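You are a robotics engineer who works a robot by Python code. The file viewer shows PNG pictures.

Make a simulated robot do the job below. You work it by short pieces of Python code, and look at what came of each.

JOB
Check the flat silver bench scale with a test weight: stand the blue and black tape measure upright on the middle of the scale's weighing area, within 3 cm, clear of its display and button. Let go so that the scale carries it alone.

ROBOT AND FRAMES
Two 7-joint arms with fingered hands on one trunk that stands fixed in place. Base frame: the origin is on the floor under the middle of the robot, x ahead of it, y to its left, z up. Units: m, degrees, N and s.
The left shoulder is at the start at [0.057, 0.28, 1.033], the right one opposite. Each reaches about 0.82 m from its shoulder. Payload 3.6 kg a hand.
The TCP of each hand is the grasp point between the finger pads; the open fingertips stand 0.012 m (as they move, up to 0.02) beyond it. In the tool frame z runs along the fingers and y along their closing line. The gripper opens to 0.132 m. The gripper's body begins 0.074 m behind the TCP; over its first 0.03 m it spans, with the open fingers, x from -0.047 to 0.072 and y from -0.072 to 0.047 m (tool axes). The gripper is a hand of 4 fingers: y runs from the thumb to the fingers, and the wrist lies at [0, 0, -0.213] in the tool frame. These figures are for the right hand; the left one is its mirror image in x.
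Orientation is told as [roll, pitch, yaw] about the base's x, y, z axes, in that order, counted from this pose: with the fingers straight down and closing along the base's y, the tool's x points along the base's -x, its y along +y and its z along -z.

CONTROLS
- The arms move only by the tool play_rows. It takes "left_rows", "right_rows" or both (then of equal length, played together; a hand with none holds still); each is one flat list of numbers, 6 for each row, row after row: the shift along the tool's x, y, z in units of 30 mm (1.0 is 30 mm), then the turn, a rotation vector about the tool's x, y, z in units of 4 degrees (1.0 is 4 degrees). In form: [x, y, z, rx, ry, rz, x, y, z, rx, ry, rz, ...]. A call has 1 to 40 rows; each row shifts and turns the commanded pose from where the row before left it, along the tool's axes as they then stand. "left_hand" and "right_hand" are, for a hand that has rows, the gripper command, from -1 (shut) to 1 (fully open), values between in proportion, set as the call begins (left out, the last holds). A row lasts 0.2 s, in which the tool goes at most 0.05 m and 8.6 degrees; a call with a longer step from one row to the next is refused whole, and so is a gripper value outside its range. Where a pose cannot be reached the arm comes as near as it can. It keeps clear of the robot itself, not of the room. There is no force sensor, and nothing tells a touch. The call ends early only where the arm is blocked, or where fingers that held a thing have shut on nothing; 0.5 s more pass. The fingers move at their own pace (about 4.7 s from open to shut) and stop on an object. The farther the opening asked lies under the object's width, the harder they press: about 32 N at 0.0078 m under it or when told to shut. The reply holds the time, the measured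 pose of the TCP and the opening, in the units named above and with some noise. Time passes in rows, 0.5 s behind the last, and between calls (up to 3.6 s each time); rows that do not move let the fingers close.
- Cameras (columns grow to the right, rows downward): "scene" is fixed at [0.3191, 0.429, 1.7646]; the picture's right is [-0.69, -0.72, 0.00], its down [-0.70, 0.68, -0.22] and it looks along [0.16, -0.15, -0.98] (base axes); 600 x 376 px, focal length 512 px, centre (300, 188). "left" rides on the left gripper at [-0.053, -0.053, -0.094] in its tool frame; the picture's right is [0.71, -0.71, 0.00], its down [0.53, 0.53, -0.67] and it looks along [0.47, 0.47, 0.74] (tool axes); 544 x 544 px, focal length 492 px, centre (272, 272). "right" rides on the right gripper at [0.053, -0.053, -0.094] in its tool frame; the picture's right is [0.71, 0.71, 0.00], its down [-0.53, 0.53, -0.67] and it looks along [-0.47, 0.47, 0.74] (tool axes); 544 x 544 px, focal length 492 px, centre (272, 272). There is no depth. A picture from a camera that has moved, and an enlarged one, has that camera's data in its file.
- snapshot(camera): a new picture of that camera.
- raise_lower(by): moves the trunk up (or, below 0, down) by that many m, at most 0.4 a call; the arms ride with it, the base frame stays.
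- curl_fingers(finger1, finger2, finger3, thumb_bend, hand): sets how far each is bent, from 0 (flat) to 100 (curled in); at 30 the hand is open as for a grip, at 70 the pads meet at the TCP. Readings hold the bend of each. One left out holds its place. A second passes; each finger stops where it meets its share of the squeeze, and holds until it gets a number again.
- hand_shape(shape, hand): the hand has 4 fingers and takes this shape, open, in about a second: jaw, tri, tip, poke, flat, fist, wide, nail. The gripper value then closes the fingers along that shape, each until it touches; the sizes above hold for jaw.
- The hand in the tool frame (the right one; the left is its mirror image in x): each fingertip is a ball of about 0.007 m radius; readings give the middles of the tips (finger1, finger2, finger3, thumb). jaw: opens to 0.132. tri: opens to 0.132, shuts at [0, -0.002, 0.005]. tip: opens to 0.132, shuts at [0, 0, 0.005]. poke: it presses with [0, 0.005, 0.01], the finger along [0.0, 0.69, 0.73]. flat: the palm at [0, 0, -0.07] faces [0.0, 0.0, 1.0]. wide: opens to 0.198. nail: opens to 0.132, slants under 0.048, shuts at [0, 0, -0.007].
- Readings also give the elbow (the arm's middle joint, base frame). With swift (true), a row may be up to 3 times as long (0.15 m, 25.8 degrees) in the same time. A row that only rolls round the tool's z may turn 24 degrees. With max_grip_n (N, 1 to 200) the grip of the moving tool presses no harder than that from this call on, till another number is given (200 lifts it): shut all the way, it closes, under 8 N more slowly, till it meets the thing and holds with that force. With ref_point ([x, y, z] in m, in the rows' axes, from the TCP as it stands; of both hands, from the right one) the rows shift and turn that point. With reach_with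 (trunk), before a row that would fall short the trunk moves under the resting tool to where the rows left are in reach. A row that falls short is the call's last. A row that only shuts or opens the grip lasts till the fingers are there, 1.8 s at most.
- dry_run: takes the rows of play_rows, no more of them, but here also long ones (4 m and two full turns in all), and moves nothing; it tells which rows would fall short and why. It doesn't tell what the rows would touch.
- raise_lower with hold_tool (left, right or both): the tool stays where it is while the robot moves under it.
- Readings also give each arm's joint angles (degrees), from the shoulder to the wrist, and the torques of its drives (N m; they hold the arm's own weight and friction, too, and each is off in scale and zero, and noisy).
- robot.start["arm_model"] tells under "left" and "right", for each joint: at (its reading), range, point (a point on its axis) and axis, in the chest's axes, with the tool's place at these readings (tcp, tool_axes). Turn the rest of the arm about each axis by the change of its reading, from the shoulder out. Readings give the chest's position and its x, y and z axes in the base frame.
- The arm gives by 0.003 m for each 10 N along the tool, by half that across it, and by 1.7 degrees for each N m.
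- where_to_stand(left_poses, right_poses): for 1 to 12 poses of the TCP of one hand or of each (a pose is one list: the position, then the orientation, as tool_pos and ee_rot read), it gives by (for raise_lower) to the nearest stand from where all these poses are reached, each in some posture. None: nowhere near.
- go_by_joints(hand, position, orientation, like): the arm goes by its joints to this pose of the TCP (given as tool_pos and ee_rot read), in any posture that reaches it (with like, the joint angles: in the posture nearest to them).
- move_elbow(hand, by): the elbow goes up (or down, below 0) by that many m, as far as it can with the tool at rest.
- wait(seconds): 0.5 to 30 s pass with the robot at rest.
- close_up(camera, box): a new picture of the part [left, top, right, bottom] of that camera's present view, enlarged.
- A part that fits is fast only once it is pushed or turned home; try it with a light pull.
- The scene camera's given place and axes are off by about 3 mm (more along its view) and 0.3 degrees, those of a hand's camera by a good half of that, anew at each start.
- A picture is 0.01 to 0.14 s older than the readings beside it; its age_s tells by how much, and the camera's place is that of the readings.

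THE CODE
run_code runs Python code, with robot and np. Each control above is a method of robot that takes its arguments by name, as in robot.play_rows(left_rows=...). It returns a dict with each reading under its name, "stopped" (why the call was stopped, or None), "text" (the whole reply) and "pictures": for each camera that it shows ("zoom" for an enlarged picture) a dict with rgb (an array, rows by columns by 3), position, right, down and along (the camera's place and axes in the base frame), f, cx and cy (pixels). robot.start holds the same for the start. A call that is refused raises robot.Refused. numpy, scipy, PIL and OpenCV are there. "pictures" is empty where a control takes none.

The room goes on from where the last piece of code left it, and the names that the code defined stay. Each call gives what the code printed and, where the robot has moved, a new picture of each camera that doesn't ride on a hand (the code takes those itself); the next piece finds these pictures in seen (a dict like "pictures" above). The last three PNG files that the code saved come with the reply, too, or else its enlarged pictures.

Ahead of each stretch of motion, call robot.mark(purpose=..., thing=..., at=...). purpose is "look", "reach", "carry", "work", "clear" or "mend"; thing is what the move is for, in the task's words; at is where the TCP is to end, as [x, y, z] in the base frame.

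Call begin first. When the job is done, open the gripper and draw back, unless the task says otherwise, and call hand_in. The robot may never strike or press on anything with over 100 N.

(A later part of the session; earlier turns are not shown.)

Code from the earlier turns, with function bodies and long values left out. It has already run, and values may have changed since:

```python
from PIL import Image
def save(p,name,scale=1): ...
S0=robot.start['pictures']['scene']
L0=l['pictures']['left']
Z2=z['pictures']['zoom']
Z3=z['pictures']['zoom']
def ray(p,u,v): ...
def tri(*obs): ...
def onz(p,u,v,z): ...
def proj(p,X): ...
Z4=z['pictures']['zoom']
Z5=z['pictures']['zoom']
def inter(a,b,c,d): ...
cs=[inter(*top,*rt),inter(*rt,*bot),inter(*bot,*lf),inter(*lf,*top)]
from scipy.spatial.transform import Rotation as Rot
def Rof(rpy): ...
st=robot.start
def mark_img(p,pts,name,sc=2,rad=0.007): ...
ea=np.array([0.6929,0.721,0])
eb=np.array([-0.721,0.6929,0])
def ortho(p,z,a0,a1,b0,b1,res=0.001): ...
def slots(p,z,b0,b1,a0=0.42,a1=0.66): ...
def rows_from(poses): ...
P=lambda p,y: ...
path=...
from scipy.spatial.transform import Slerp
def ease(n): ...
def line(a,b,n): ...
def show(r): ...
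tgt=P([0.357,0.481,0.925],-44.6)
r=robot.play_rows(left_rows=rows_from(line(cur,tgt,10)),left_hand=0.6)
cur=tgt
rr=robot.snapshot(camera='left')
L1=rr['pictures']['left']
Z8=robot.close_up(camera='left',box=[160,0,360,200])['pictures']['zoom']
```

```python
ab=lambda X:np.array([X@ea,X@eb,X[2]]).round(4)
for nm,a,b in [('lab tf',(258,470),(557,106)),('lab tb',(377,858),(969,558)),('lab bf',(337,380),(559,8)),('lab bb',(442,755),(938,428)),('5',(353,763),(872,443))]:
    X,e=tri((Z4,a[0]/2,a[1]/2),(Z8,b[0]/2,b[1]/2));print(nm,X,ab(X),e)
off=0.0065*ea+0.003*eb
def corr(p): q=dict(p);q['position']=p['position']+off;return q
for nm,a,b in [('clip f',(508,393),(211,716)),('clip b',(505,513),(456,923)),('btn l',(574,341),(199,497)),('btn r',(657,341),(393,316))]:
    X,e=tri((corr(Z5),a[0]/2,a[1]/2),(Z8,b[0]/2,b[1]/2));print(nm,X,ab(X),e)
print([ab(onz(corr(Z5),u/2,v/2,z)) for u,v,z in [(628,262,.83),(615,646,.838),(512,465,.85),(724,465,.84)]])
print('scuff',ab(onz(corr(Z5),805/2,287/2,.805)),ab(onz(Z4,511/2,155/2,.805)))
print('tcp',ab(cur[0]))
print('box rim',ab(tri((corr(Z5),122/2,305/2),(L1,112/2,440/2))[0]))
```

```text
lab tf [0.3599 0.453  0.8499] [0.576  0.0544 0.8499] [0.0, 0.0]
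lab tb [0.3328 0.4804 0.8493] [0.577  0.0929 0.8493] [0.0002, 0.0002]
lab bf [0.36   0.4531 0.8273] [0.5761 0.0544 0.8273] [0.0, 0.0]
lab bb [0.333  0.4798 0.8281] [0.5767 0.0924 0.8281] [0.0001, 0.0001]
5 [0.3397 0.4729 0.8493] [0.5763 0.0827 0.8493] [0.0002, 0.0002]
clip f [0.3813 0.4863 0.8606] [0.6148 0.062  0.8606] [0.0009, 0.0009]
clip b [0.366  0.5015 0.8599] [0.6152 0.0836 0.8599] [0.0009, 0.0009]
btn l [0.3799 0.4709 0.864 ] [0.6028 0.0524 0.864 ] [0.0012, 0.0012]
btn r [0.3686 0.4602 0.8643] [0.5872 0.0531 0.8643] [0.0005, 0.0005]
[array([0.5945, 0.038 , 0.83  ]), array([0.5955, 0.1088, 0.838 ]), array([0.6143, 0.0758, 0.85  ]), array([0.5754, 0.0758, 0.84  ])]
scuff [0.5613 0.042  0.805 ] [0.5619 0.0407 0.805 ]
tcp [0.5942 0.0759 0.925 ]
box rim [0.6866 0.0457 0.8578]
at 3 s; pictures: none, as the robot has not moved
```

```python
g=0.5955*ea+0.0732*eb+np.array([0,0,0.842]);print(g)
tgt=P(g,-44.9)
robot.mark(purpose='reach',thing='blue and black tape measure',at=[float(x) for x in g.round(4)])
r=robot.play_rows(left_rows=rows_from(line(cur,tgt,7)));cur=tgt;show(r)
if r['stopped'] is None:
    r=robot.play_rows(left_rows=[0.0]*6,left_hand=-1,max_grip_n=18);show(r)
L2=robot.snapshot(camera='left')['pictures']['left'];save(L2,'l2.png',2)
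```

```text
[0.35984475 0.48007578 0.842     ]
stopped None
clock 5.1
left_tool_pos [0.3589, 0.4801, 0.844]
left_ee_rot [-0.1, 0.1, -44.5]
left_gripper_width 0.1024
left_bend [38.0, 38.0, 38.0, 40.0]
left_fingertips [[-0.0592, -0.0001, 0.0048], [0.0002, 0.0581, 0.0047], [0.059, 0.0001, 0.005], [-0.0002, -0.0588, 0.005]]
left_joint angles [24.5, 103.9, -22.5, 115.5, -78.9, 80.7, -107.6]
left_joint torques [5.8, 12.06, 4.88, -1.48, 0.16, -0.1, -0.07]
left_elbow [0.0918, 0.584, 1.0996]
chest position [0.019, -0.0003, 1.026]
stopped None
clock 9.1
left_tool_pos [0.3591, 0.4799, 0.8439]
left_ee_rot [-0.1, 0.2, -45.1]
left_gripper_width 0.0412
left_bend [52.0, 63.0, 51.0, 60.0]
left_fingertips [[-0.0375, 0.0005, 0.0045], [-0.0002, 0.0187, 0.0057], [0.0378, 0.0, 0.0052], [-0.0002, -0.0215, 0.0043]]
left_joint angles [24.5, 103.8, -22.5, 115.5, -79.0, 80.8, -108.0]
left_joint torques [6.62, 10.9, 4.86, -0.74, 0.24, 0.01, -0.08]
left_elbow [0.0925, 0.5834, 1.0999]
chest position [0.0189, -0.0003, 1.026]
at 9 s; pictures: scene, l2.png
```

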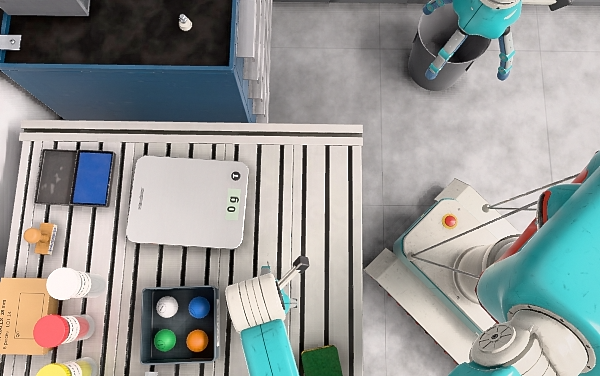

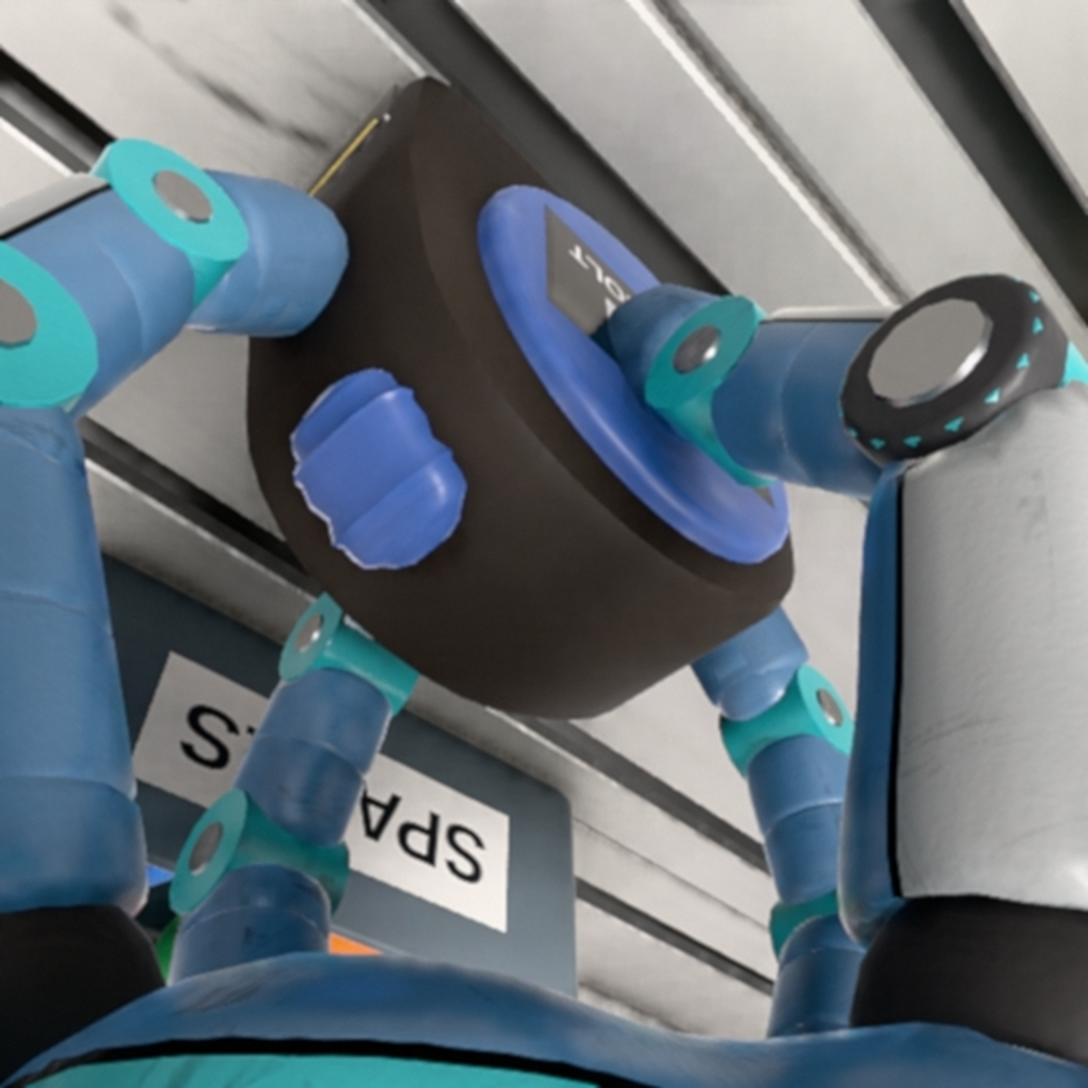

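```python
off=0.0065*ea+0.002*eb
T,e=tri((corr(Z2),913/2,211/2),(Z3,462/2,275/2));print('T',T,e)
rr_,e=tri((corr(Z2),278/2,292/2),(Z3,441/2,768/2));print('r',rr_,e)
zs=0.820
C=np.array([onz(corr(Z2),c[0]/2,c[1]/2,zs) for c in cs]);cc=C.mean(0)
ax=(C[2]+C[3]-C[0]-C[1]);ax/=np.linalg.norm(ax)
goal=cc+0.013*ax;print(cc,goal,ab(goal))
def bez(ctrl,n,Ra,Rb):
    from math import comb
    ctrl=np.array(ctrl);m=len(ctrl)-1;t=np.linspace(0,1,400)
    B=sum(comb(m,i)*(t**i*(1-t)**(m-i))[:,None]*ctrl[i] for i in range(m+1))
    s=np.r_[0,np.cumsum(np.linalg.norm(np.diff(B,axis=0),axis=1))];s/=s[-1]
    sl=Slerp([0,1],Rot.from_matrix([Ra,Rb]))
    return [(np.array([np.interp(k,s,B[:,j]) for j in range(3)]),sl(k).as_matrix()) for k in ease(n)]
Z=lambda p,z:np.array([p[0],p[1],z])
ps=bez([cur[0],Z(cur[0],0.92),Z(cur[0],0.97),Z(goal,0.95),Z(goal,0.93),Z(goal,0.885)],18,cur[1],cur[1])
print([list(map(float,ab(p[0]).round(3))) for p in ps])
d=robot.dry_run(left_rows=rows_from(ps));print(d['text'])
if 'every row is in reach' in d['text']:
    robot.mark(purpose='carry',thing='blue and black tape measure',at=[float(x) for x in Z(goal,0.858).round(4)])
    r=robot.play_rows(left_rows=rows_from(ps));cur=ps[-1];show(r)
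    L3=robot.snapshot(camera='left')['pictures']['left'];save(L3,'l3.png',2)
    Z9=robot.close_up(camera='scene',box=[100,130,280,270])['pictures']['zoom'];save(Z9,'z9.png',2)
```

```text
T [0.5747 0.3619 0.8194] [0.0, 0.0]
r [0.6803 0.504  0.8192] [0.0007, 0.0007]
[0.59973245 0.45947329 0.82      ] [0.60933188 0.46823976 0.82      ] [ 0.7598 -0.1149  0.82  ]
[[0.596, 0.073, 0.842], [0.596, 0.073, 0.845], [0.596, 0.073, 0.854], [0.596, 0.073, 0.867], [0.598, 0.07, 0.885], [0.604, 0.064, 0.904], [0.615, 0.05, 0.921], [0.631, 0.033, 0.932], [0.649, 0.012, 0.939], [0.667, -0.009, 0.942], [0.686, -0.03, 0.943], [0.704, -0.051, 0.942], [0.721, -0.071, 0.938], [0.736, -0.088, 0.932], [0.749, -0.103, 0.922], [0.757, -0.112, 0.91], [0.76, -0.115, 0.897], [0.76, -0.115, 0.888], [0.76, -0.115, 0.885]]
every row is in reach
left fingertips at the last pose, as now bent (base frame): [[0.635, 0.443, 0.882], [0.622, 0.482, 0.882], [0.582, 0.496, 0.882], [0.594, 0.454, 0.883]]
stopped None
clock 13.1
left_tool_pos [0.6083, 0.4689, 0.8852]
left_ee_rot [-0.2, 0.2, -45.1]
left_gripper_width 0.0412
left_bend [52.0, 63.0, 51.0, 60.0]
left_fingertips [[-0.0375, 0.0005, 0.0045], [-0.0002, 0.0187, 0.0057], [0.0378, 0.0, 0.0052], [-0.0002, -0.0215, 0.0043]]
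left_joint angles [84.3, 56.3, -58.0, 41.1, -97.4, 99.6, -133.0]
left_joint torques [18.07, 6.46, 3.83, 0.38, 0.07, 0.0, -0.06]
left_elbow [0.3211, 0.4497, 1.0567]
chest position [0.0211, 0.0007, 1.024]
at 13 s; pictures: scene, l3.png, z9.png
```

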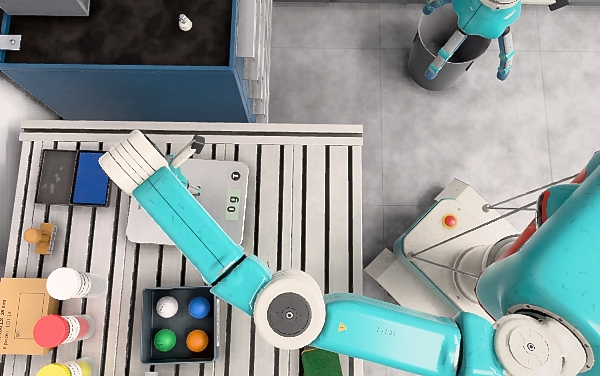

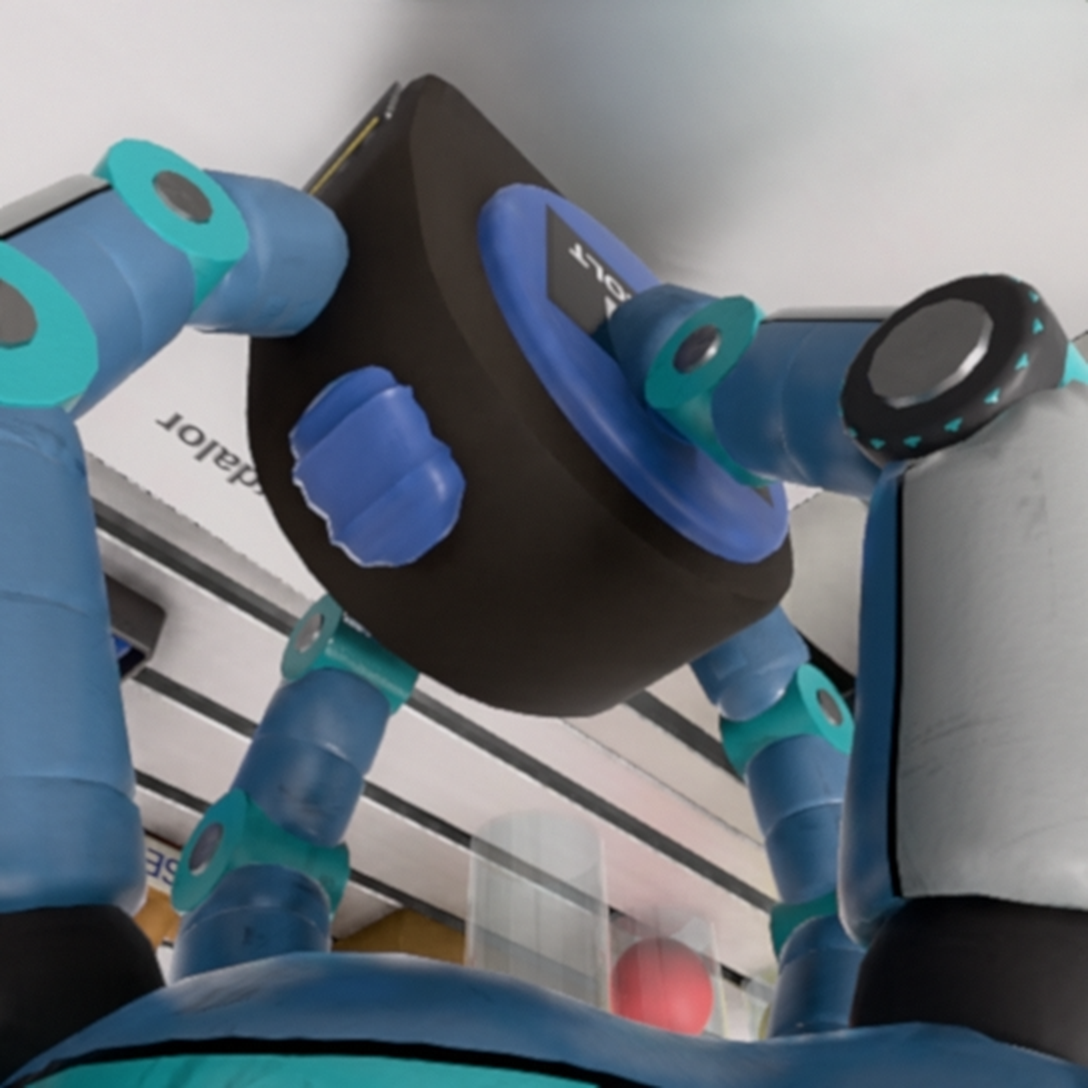

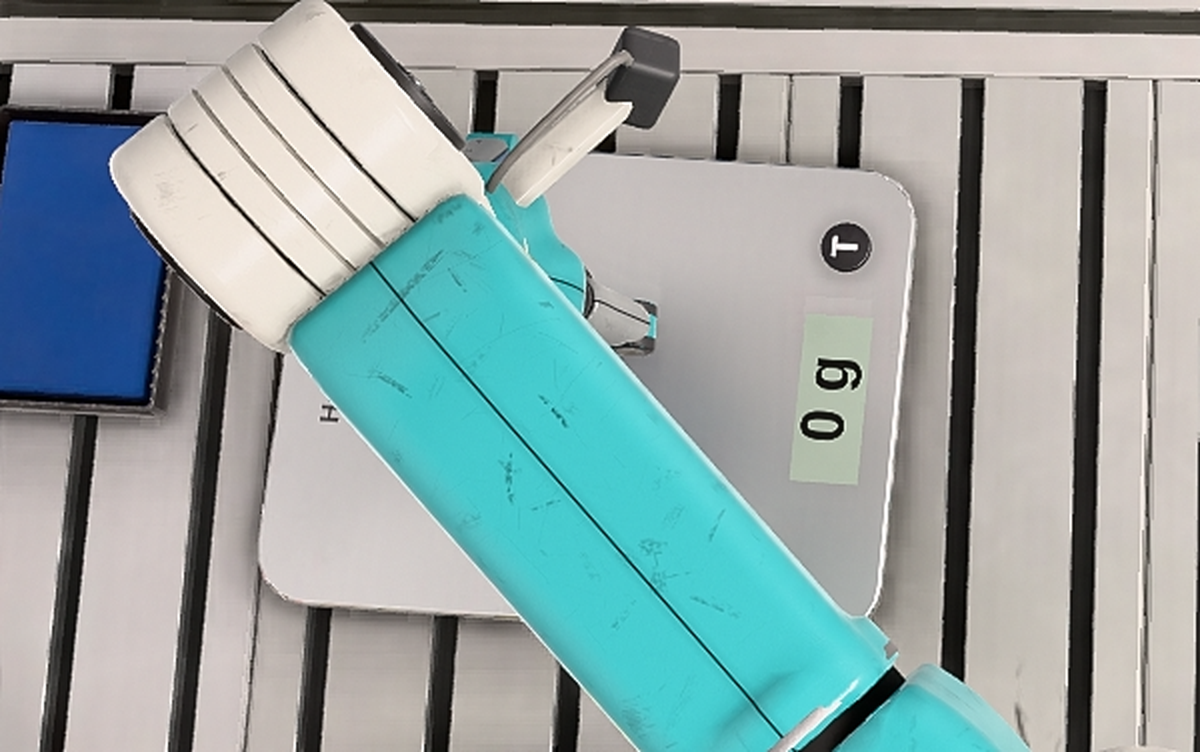

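```python
print('r L3+scene',tri((corr(Z2),270/2,292/2),(L3,156/2,421/2)))
print('r all',tri((corr(Z2),270/2,292/2),(L3,156/2,421/2),(Z3,441/2,774/2)))
print('scuff',tri((corr(Z5),622/2,250/2),(L2,305/2,138/2)))
print('hook',tri((Z4,220/2,146/2),(L2,386/2,118/2)))
for z in (0.803,0.805,0.807):
    print(z,'L2 slot',ab(onz(L2,905/2,0,z)),ab(onz(L2,1050/2,195/2,z)),'L0',slots(L0,z,0.08,0.09,0.50,0.56),'seam',ab(onz(L2,640/2,0,z)))
```

```text
r L3+scene (array([0.6837, 0.5057, 0.8175]), [0.0019, 0.0019])
r all (array([0.6828, 0.5053, 0.8193]), [0.0018, 0.0023, 0.0007])
scuff (array([0.3911, 0.4536, 0.799 ]), [0.0013, 0.0013])
hook (array([0.3771, 0.4405, 0.8291]), [0.0008, 0.0008])
0.803 L2 slot [0.5325 0.0742 0.803 ] [0.5319 0.1098 0.803 ] L0 [0.5335] seam [0.5548 0.0508 0.803 ]
0.805 L2 slot [0.5326 0.0734 0.805 ] [0.5321 0.1085 0.805 ] L0 [0.5329] seam [0.5546 0.0504 0.805 ]
0.807 L2 slot [0.5327 0.0726 0.807 ] [0.5322 0.1071 0.807 ] L0 [0.5325] seam [0.5544 0.0499 0.807 ]
at 13 s; pictures: none, as the robot has not moved
```

```python
tgt=(Z(goal,0.858),cur[1])
robot.mark(purpose='carry',thing='blue and black tape measure',at=[float(x) for x in tgt[0].round(4)])
r=robot.play_rows(left_rows=rows_from(line(cur,tgt,6)));cur=tgt;show(r)
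L4=robot.snapshot(camera='left')['pictures']['left'];save(L4,'l4.png',2)
Z9=robot.close_up(camera='scene',box=[100,130,280,270])['pictures']['zoom'];save(Z9,'z9.png',1)
Z10=robot.close_up(camera='right',box=[340,280,544,484])['pictures']['zoom'];save(Z10,'z10.png',1)
```

```text
stopped None
clock 14.8
left_tool_pos [0.6079, 0.4686, 0.8626]
left_ee_rot [-0.1, 0.1, -45.1]
left_gripper_width 0.0412
left_bend [52.0, 63.0, 51.0, 60.0]
left_fingertips [[-0.0375, 0.0005, 0.0045], [-0.0002, 0.0187, 0.0057], [0.0378, 0.0, 0.0052], [-0.0002, -0.0215, 0.0043]]
left_joint angles [81.7, 56.2, -58.0, 42.6, -97.2, 97.0, -132.2]
left_joint torques [16.02, 6.73, 3.02, 0.05, -0.12, 0.19, -0.03]
left_elbow [0.321, 0.4533, 1.0469]
chest position [0.0208, 0.0004, 1.024]
at 15 s; pictures: scene, l4.png, z9.png, z10.png
```

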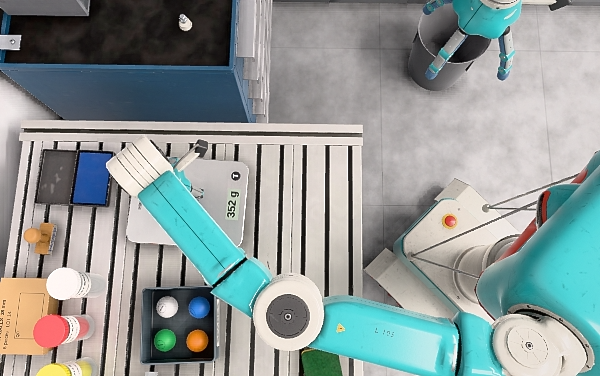

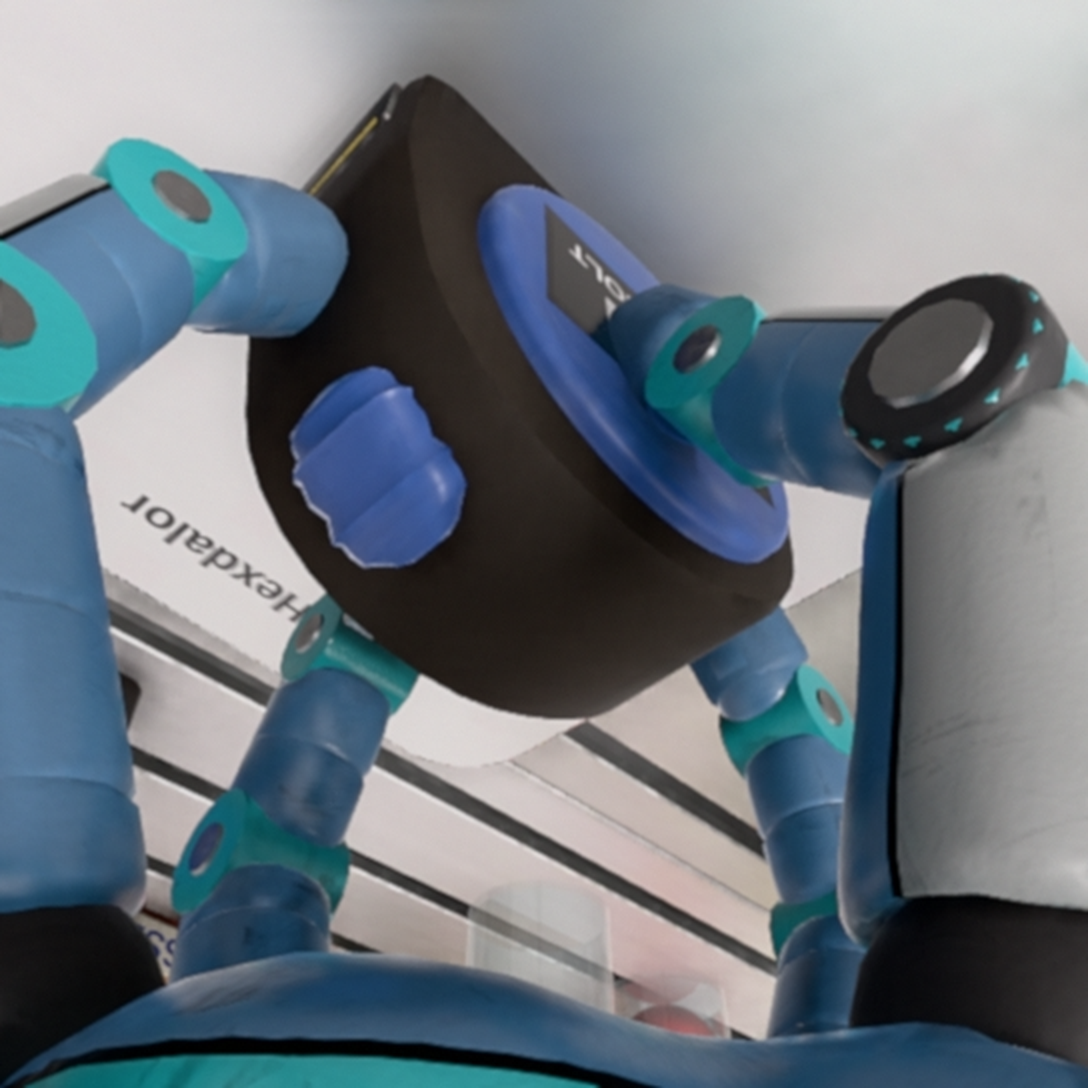

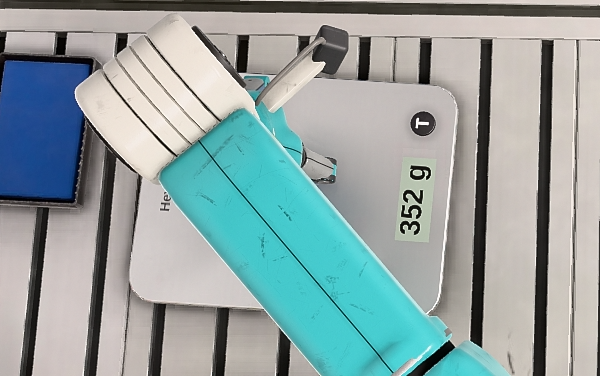

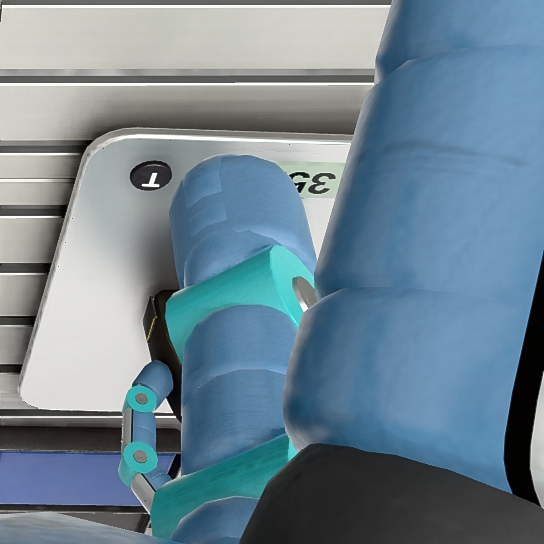

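```python
end=np.array([0.42,0.40,1.0])
robot.mark(purpose='clear',thing='blue and black tape measure',at=[float(x) for x in end])
r=robot.play_rows(left_rows=[0.0]*6,left_hand=0.65);show(r)
ft=np.array(r['left_fingertips'])
ps=bez([cur[0],Z(cur[0],0.95),Z(cur[0],1.0),Z(cur[0],1.0),Z(cur[0]*0.7+end*0.3,1.0),end],14,cur[1],cur[1])
print([list(map(float,p[0].round(3))) for p in ps])
d=robot.dry_run(left_rows=rows_from(ps));print(d['text'])
if np.linalg.norm(ft[:,:2],axis=1).min()>0.05 and 'every row is in reach' in d['text']:
    r=robot.play_rows(left_rows=rows_from(ps),left_hand=1);cur=ps[-1];show(r)
Z11=robot.close_up(camera='scene',box=[110,145,270,255])['pictures']['zoom'];save(Z11,'z11.png',2)
Z12=robot.close_up(camera='right',box=[340,280,544,484])['pictures']['zoom'];save(Z12,'z12.png',1)
```

```text
stopped None
clock 16.6
left_tool_pos [0.6074, 0.4677, 0.8595]
left_ee_rot [-0.2, 0.2, -45.1]
left_gripper_width 0.1103
left_bend [37.0, 37.0, 37.0, 36.0]
left_fingertips [[-0.0624, -0.0002, 0.0051], [0.0004, 0.0611, 0.0063], [0.0607, -0.0005, 0.0054], [-0.0003, -0.0612, 0.0049]]
left_joint angles [81.5, 56.3, -58.0, 42.8, -97.1, 97.0, -132.1]
left_joint torques [16.55, 6.86, 3.38, 0.47, 0.05, 0.0, -0.04]
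left_elbow [0.3181, 0.4535, 1.0438]
chest position [0.0209, 0.0005, 1.024]
[[0.609, 0.468, 0.858], [0.609, 0.468, 0.863], [0.609, 0.468, 0.876], [0.609, 0.468, 0.896], [0.609, 0.468, 0.922], [0.608, 0.468, 0.952], [0.599, 0.465, 0.983], [0.571, 0.454, 0.997], [0.539, 0.443, 0.999], [0.508, 0.432, 1.0], [0.48, 0.422, 1.0], [0.456, 0.413, 1.0], [0.437, 0.406, 1.0], [0.424, 0.402, 1.0], [0.42, 0.4, 1.0]]
every row is in reach
left fingertips at the last pose, as now bent (base frame): [[0.463, 0.357, 0.996], [0.462, 0.444, 0.995], [0.376, 0.443, 0.996], [0.376, 0.357, 0.996]]
stopped None
clock 19.8
left_tool_pos [0.4193, 0.4011, 1.0021]
left_ee_rot [-0.1, 0.2, -45.1]
left_gripper_width 0.1311
left_bend [30.0, 30.0, 30.0, 30.0]
left_fingertips [[-0.0726, 0.0007, 0.0046], [-0.0003, 0.0732, 0.0049], [0.0729, -0.0002, 0.0051], [0.0004, -0.0724, 0.0049]]
left_joint angles [90.0, 90.2, -59.6, 104.0, -70.2, 105.2, -96.5]
left_joint torques [9.93, 3.89, 4.74, -1.97, 0.13, 0.08, -0.06]
left_elbow [0.183, 0.5516, 1.1331]
chest position [0.0206, -0.0004, 1.0253]
at 20 s; pictures: scene, z11.png, z12.png
```

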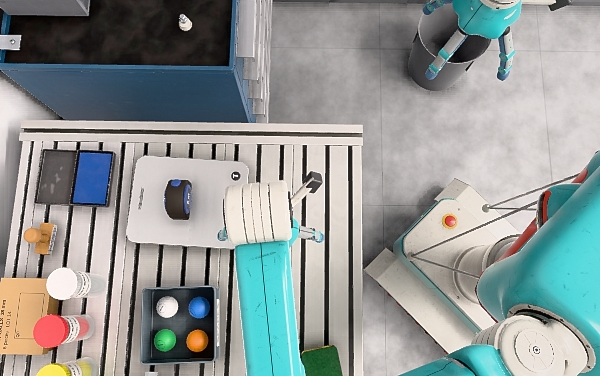

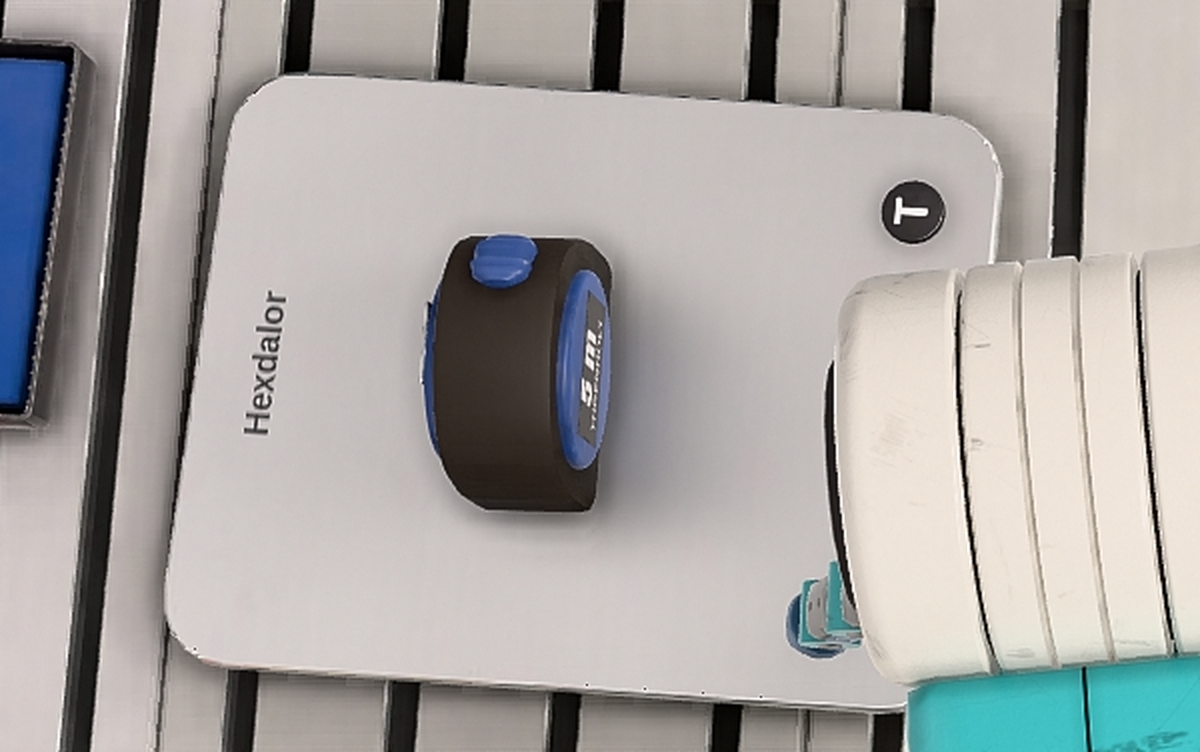

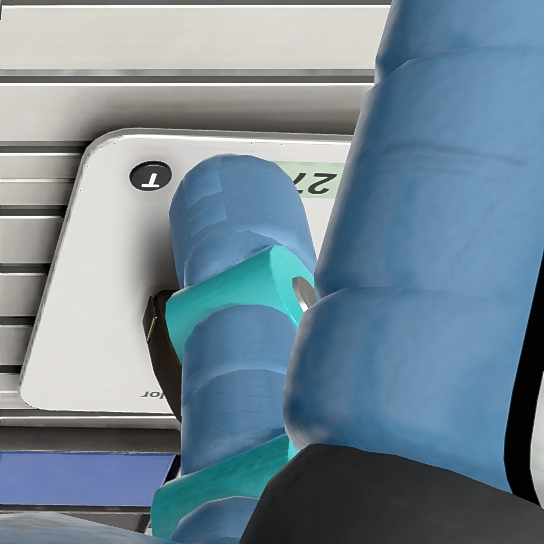

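```python
lab=onz(corr(Z11),592/2,368/2,0.854);ctr=lab+0.019*np.array([0.707,0.707,0])
print(ctr,'from plate centre',np.linalg.norm((ctr-cc)[:2]),'from free-area centre',np.linalg.norm((ctr-cc-0.0175*ax)[:2]))
L5=robot.snapshot(camera='left')['pictures']['left'];save(L5,'l5.png',1)
Z13=robot.close_up(camera='right',box=[430,320,490,380])['pictures']['zoom'];save(Z13,'z13.png',1)
```

```text
[0.60618113 0.46829735 0.854     ] from plate centre 0.010929294082611661 from free-area centre 0.007125316951082254
at 20 s; pictures: l5.png, z13.png
```

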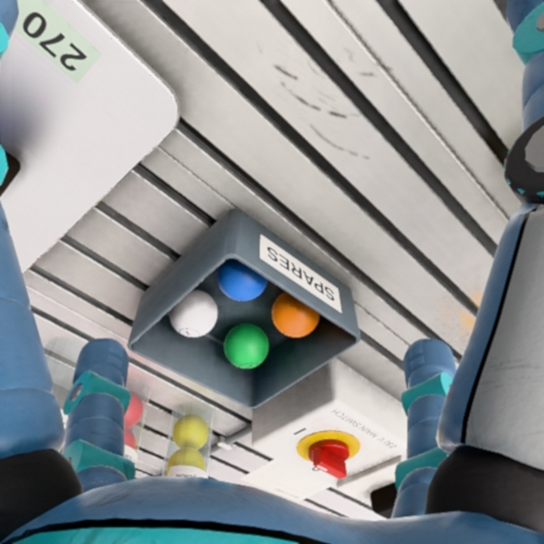

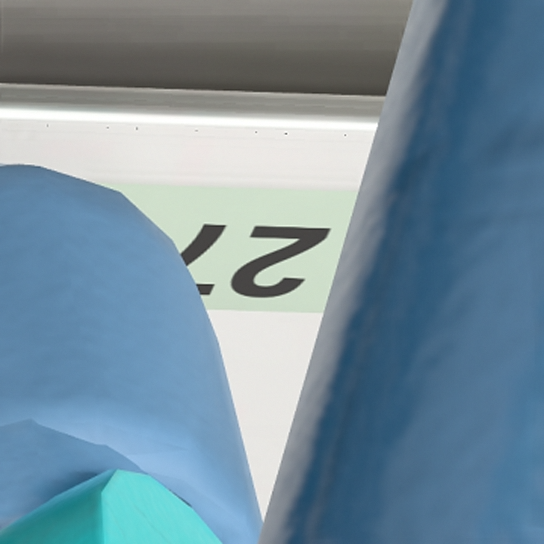

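Request:
hand_in()

```text
Handed in.
```

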